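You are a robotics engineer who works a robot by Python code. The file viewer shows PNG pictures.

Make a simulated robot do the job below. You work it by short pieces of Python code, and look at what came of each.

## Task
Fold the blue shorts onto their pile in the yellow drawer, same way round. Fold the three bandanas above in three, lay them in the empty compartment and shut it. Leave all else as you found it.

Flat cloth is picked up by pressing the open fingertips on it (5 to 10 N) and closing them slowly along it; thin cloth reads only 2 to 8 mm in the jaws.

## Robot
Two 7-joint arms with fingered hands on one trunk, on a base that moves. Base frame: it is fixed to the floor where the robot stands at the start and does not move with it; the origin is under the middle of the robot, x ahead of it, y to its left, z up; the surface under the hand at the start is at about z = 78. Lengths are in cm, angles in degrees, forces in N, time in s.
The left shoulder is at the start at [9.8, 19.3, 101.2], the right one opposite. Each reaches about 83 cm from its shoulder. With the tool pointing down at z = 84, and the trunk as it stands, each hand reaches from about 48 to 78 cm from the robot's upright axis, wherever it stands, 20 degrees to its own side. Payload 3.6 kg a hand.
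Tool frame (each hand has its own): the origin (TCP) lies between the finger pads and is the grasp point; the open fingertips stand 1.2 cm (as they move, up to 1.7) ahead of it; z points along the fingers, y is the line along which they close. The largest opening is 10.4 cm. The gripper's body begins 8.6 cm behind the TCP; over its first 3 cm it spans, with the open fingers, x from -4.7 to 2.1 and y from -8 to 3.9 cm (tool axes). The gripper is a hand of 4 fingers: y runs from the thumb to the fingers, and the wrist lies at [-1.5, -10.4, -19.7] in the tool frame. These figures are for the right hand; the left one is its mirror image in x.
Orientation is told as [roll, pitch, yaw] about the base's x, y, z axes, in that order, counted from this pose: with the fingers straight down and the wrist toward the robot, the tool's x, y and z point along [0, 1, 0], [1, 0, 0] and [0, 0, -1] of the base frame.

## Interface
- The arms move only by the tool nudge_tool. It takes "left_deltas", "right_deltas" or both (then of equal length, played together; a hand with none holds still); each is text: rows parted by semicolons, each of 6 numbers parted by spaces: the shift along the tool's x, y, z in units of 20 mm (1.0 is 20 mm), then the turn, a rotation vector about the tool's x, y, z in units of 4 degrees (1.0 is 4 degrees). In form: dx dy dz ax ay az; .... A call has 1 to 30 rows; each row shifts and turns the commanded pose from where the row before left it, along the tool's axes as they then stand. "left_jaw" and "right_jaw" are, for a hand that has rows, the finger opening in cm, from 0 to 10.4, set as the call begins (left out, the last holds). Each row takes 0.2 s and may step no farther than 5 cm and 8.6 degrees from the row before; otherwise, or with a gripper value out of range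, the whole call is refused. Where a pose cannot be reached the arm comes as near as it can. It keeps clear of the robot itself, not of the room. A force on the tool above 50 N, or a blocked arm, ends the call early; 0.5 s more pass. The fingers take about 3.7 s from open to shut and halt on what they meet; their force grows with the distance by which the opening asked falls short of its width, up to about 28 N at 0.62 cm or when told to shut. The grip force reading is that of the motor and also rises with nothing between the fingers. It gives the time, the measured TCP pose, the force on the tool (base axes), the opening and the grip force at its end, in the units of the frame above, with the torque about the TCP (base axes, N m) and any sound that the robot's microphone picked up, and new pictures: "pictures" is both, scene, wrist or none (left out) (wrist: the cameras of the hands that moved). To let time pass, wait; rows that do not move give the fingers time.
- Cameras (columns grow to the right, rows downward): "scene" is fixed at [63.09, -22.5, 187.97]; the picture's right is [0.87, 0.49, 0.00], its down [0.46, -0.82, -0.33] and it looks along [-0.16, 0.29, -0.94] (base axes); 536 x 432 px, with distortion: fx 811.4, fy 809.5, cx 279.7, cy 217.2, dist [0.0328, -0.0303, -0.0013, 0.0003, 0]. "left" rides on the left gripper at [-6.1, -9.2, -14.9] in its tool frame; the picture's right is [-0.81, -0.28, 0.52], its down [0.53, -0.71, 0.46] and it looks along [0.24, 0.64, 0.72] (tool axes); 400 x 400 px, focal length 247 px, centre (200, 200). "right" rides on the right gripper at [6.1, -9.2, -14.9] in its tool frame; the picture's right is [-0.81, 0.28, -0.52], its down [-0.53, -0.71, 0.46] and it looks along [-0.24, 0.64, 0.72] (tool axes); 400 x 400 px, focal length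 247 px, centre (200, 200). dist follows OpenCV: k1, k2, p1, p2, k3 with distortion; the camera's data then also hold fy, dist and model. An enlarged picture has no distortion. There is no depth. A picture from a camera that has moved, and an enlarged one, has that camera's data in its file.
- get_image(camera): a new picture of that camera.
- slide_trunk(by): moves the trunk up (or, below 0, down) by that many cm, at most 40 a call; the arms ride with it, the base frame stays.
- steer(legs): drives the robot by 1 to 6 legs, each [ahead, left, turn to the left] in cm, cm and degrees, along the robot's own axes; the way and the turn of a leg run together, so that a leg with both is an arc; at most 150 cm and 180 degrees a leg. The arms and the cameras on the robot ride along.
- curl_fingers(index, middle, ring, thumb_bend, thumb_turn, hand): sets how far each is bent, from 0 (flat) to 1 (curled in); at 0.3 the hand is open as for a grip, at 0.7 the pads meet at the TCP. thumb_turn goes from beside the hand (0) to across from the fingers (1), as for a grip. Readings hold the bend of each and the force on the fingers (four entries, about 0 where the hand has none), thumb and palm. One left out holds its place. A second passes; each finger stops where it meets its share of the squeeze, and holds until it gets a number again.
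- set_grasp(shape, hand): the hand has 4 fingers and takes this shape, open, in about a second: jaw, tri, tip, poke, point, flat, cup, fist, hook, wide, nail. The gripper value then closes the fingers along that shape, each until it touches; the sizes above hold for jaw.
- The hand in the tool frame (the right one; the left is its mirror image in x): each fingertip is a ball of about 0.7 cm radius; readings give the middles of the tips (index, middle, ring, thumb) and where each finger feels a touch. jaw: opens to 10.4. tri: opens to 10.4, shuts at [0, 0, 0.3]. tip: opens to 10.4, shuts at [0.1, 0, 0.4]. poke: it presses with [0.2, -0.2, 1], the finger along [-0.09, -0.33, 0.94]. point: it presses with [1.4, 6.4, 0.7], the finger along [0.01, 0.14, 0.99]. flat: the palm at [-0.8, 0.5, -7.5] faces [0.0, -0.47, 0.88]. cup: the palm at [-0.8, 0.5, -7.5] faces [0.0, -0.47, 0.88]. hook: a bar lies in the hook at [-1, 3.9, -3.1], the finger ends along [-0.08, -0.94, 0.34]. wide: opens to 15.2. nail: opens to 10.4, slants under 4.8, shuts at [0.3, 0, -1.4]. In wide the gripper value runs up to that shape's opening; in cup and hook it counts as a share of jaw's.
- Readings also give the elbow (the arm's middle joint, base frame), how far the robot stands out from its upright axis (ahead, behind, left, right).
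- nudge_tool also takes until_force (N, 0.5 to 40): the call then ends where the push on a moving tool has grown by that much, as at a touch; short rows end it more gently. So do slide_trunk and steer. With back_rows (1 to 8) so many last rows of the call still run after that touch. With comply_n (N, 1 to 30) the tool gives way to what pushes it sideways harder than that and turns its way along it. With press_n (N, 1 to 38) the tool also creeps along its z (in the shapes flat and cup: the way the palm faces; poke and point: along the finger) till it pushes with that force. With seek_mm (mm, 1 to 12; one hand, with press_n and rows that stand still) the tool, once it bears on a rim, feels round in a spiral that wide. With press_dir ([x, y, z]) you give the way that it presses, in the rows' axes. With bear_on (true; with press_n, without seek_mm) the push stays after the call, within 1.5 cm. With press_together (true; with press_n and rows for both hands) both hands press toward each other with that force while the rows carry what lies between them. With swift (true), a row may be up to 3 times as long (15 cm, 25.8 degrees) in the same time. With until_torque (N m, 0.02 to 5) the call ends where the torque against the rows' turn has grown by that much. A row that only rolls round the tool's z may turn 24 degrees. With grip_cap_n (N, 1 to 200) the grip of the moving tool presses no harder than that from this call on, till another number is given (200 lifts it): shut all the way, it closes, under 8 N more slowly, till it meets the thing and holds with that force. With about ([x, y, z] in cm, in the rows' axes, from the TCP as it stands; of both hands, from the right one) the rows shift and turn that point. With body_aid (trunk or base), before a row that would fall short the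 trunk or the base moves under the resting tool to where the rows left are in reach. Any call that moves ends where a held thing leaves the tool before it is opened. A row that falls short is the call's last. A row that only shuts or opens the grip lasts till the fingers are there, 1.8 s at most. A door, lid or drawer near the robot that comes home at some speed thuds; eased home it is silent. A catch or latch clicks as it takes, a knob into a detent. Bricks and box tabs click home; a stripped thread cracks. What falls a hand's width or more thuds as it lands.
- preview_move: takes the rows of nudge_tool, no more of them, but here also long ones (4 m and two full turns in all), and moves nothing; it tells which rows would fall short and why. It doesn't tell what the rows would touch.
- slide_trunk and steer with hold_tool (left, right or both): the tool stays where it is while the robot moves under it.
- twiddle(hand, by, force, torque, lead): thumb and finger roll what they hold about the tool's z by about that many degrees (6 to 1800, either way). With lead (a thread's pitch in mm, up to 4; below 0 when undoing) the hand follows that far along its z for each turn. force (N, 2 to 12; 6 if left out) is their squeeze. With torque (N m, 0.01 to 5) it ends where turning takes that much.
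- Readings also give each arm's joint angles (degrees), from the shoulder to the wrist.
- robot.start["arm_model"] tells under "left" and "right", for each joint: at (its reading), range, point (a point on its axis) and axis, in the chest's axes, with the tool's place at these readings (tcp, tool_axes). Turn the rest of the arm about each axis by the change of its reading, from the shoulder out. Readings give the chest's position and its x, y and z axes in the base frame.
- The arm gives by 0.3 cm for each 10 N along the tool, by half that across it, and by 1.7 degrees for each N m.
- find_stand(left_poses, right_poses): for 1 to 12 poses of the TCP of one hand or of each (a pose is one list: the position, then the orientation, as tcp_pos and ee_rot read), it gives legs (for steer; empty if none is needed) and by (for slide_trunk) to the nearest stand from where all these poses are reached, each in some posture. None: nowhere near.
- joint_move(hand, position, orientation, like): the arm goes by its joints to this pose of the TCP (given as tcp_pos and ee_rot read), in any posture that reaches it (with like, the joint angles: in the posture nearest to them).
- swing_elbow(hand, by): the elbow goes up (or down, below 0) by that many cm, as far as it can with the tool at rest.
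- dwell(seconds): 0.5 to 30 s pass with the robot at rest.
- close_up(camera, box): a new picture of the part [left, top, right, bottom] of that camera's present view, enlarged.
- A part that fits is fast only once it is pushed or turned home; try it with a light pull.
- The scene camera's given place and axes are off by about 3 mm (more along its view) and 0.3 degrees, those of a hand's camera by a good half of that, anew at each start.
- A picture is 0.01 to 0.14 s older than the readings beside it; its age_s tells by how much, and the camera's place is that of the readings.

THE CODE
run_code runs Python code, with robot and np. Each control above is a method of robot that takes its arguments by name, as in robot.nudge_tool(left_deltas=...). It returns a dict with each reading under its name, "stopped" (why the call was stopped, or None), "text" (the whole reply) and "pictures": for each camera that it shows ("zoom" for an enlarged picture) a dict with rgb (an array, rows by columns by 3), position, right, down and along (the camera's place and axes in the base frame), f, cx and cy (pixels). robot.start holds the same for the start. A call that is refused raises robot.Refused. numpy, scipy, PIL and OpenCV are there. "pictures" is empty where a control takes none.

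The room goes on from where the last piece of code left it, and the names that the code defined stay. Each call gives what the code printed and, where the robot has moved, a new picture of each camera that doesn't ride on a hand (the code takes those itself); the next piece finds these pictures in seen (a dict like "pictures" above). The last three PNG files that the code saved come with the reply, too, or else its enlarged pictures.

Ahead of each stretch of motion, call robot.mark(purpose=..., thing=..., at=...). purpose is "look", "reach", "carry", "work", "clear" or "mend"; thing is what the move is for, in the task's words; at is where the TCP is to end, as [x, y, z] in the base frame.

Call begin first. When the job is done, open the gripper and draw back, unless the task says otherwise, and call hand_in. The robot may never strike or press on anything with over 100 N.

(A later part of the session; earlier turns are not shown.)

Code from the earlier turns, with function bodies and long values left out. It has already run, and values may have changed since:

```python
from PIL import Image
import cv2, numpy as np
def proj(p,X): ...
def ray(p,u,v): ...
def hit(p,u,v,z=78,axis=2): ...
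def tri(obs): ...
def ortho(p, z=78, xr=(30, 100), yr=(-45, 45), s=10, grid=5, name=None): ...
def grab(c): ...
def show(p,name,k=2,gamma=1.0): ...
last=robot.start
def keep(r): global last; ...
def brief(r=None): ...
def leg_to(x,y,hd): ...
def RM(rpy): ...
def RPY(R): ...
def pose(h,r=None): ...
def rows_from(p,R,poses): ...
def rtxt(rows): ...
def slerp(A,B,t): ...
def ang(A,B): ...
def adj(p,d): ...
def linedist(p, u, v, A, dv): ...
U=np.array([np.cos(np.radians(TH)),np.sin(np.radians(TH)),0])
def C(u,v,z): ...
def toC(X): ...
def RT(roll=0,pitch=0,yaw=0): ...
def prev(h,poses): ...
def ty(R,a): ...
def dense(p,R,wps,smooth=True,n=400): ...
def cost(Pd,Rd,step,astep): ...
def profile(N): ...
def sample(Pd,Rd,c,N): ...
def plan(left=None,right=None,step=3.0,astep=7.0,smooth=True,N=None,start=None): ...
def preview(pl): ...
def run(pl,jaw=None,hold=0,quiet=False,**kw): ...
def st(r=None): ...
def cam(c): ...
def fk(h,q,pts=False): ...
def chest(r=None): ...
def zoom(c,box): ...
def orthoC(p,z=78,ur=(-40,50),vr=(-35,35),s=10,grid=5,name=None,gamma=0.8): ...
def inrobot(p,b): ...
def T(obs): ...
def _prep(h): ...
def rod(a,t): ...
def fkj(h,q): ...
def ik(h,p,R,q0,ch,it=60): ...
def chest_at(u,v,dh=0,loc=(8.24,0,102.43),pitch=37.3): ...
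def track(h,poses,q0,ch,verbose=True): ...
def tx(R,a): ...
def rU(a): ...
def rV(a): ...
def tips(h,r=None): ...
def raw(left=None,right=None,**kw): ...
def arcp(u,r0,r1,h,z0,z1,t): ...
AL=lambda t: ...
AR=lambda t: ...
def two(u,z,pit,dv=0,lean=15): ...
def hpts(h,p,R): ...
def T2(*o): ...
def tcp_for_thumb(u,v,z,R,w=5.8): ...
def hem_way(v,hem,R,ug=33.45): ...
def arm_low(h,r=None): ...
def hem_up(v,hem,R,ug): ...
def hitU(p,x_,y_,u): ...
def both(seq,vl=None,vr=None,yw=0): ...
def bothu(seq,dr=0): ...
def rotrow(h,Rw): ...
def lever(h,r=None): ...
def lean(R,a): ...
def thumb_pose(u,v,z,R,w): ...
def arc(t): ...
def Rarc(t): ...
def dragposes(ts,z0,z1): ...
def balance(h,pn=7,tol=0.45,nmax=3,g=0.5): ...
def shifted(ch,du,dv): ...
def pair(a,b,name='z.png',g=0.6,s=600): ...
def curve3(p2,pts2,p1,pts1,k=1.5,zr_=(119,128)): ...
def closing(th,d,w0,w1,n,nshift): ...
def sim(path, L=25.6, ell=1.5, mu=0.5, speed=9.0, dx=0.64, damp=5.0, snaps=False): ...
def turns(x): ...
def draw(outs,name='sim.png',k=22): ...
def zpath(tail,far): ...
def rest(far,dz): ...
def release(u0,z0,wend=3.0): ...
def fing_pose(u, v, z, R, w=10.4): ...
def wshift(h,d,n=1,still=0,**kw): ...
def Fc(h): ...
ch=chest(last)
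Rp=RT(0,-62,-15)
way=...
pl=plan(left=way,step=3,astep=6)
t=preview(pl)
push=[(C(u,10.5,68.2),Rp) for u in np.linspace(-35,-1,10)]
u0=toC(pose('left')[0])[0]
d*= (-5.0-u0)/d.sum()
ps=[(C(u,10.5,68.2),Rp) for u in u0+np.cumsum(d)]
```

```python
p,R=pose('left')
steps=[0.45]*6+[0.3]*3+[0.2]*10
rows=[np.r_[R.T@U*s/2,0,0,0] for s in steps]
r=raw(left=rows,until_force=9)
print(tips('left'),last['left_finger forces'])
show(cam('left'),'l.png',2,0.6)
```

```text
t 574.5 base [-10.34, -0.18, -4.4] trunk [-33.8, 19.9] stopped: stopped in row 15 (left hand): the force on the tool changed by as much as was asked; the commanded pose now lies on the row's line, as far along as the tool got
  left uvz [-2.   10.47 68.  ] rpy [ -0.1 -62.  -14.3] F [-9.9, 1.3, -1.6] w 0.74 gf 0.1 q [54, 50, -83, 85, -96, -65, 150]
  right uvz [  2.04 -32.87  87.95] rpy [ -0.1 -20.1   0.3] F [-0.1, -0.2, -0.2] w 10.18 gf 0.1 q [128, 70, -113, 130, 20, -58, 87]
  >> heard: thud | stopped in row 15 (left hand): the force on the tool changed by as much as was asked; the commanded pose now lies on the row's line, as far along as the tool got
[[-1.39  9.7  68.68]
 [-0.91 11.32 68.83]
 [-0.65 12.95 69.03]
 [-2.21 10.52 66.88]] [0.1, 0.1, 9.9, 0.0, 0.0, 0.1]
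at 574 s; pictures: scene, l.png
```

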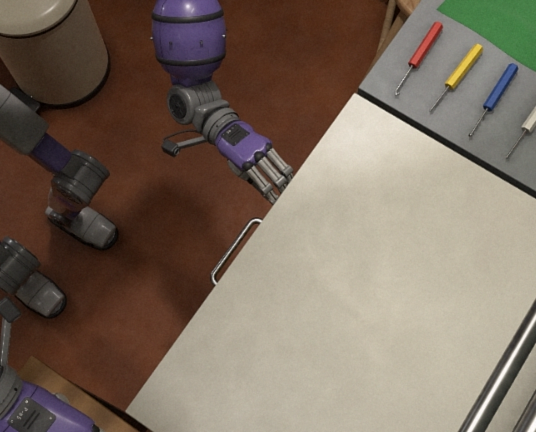

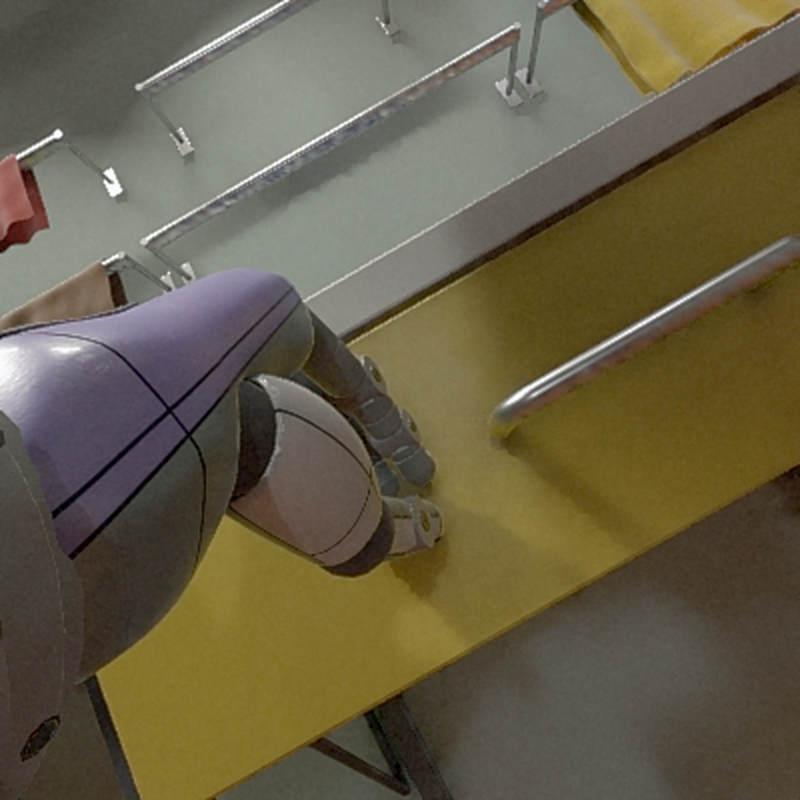

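```python
way=[(C(-7,11.5,68.8),Rp),(C(-16,16,75),RT(0,-55,-15))]
pl=plan(left=way,step=1.5,astep=5)
t=preview(pl);print(t)
robot.mark(purpose='clear',thing='yellow drawer',at=list(way[-1][0]))
r=run(pl,jaw={'left':8.0},hold=2)
s0=robot.start['pictures']['scene']; s1=cam('scene')
g=lambda im:(255*(im/255.)**0.7).astype(np.uint8)
Image.fromarray(np.hstack([g(s0['rgb']),g(s1['rgb'])])).resize((1608,648),Image.LANCZOS).save('cmp.png')
a=np.hstack([g(s0['rgb'])[190:310,180:300],g(s1['rgb'])[190:310,180:300]])
Image.fromarray(a).resize((1200,600),Image.LANCZOS).save('cmp2.png')
show(cam('left'),'l.png',2,0.6)
```

```text
every row is in reach
t 577.8 base [-10.35, -0.18, -4.4] trunk [-33.8, 19.9] stopped: None
  left uvz [-15.53  16.05  75.2 ] rpy [ -0.4 -55.1 -15.3] F [-0.1, -0.2, -0.6] w 8.0 gf 0.1 q [41, 78, -85, 117, -96, -71, 144]
  right uvz [  2.09 -32.87  87.91] rpy [ -0.1 -20.    0.3] F [0.1, 0.1, -0.4] w 10.18 gf 0.0 q [128, 70, -113, 130, 20, -58, 87]
  >> left joints allow a turn about the tool's z of: [90.0, -120.0] | stops so far: 1
at 578 s; pictures: scene, cmp.png, cmp2.png, l.png
```

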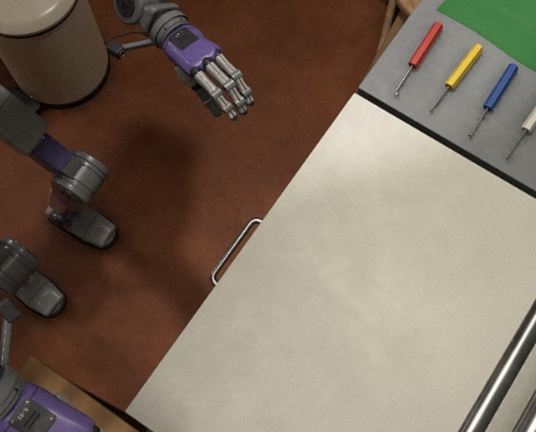

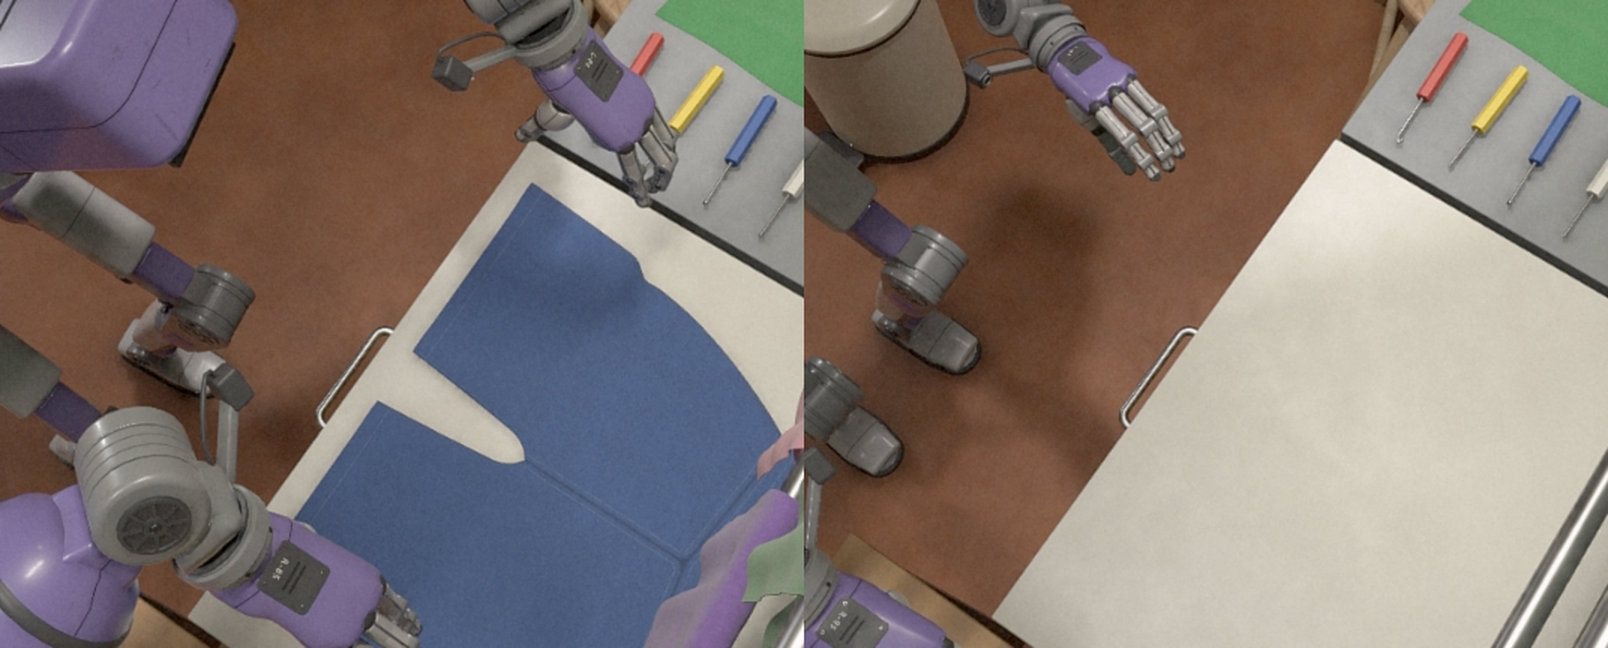

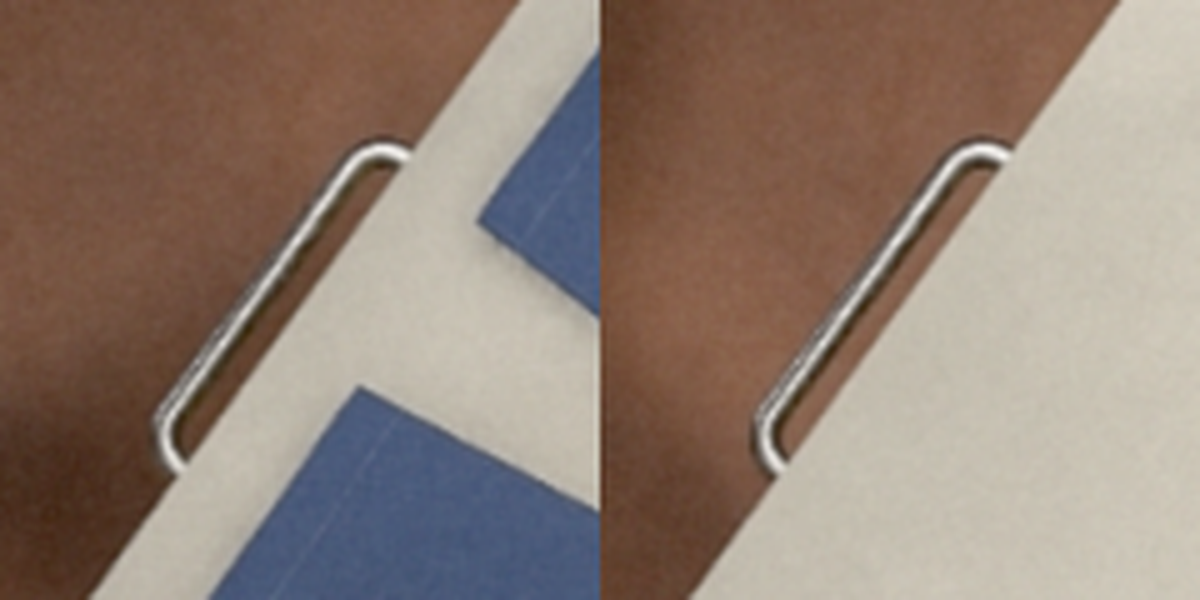

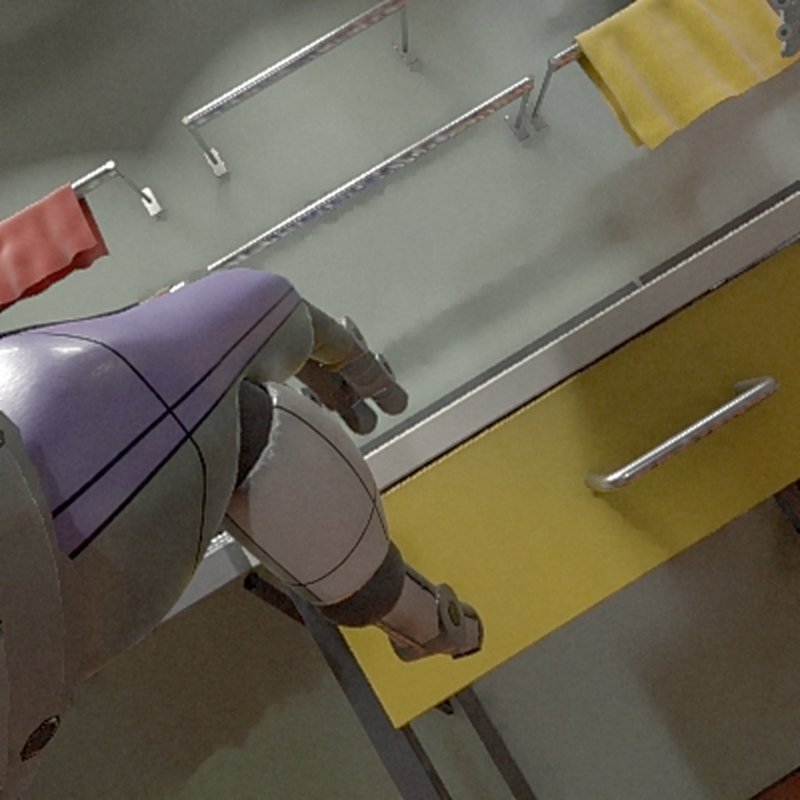

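Request:
hand_in()

```text
Handed in.
```

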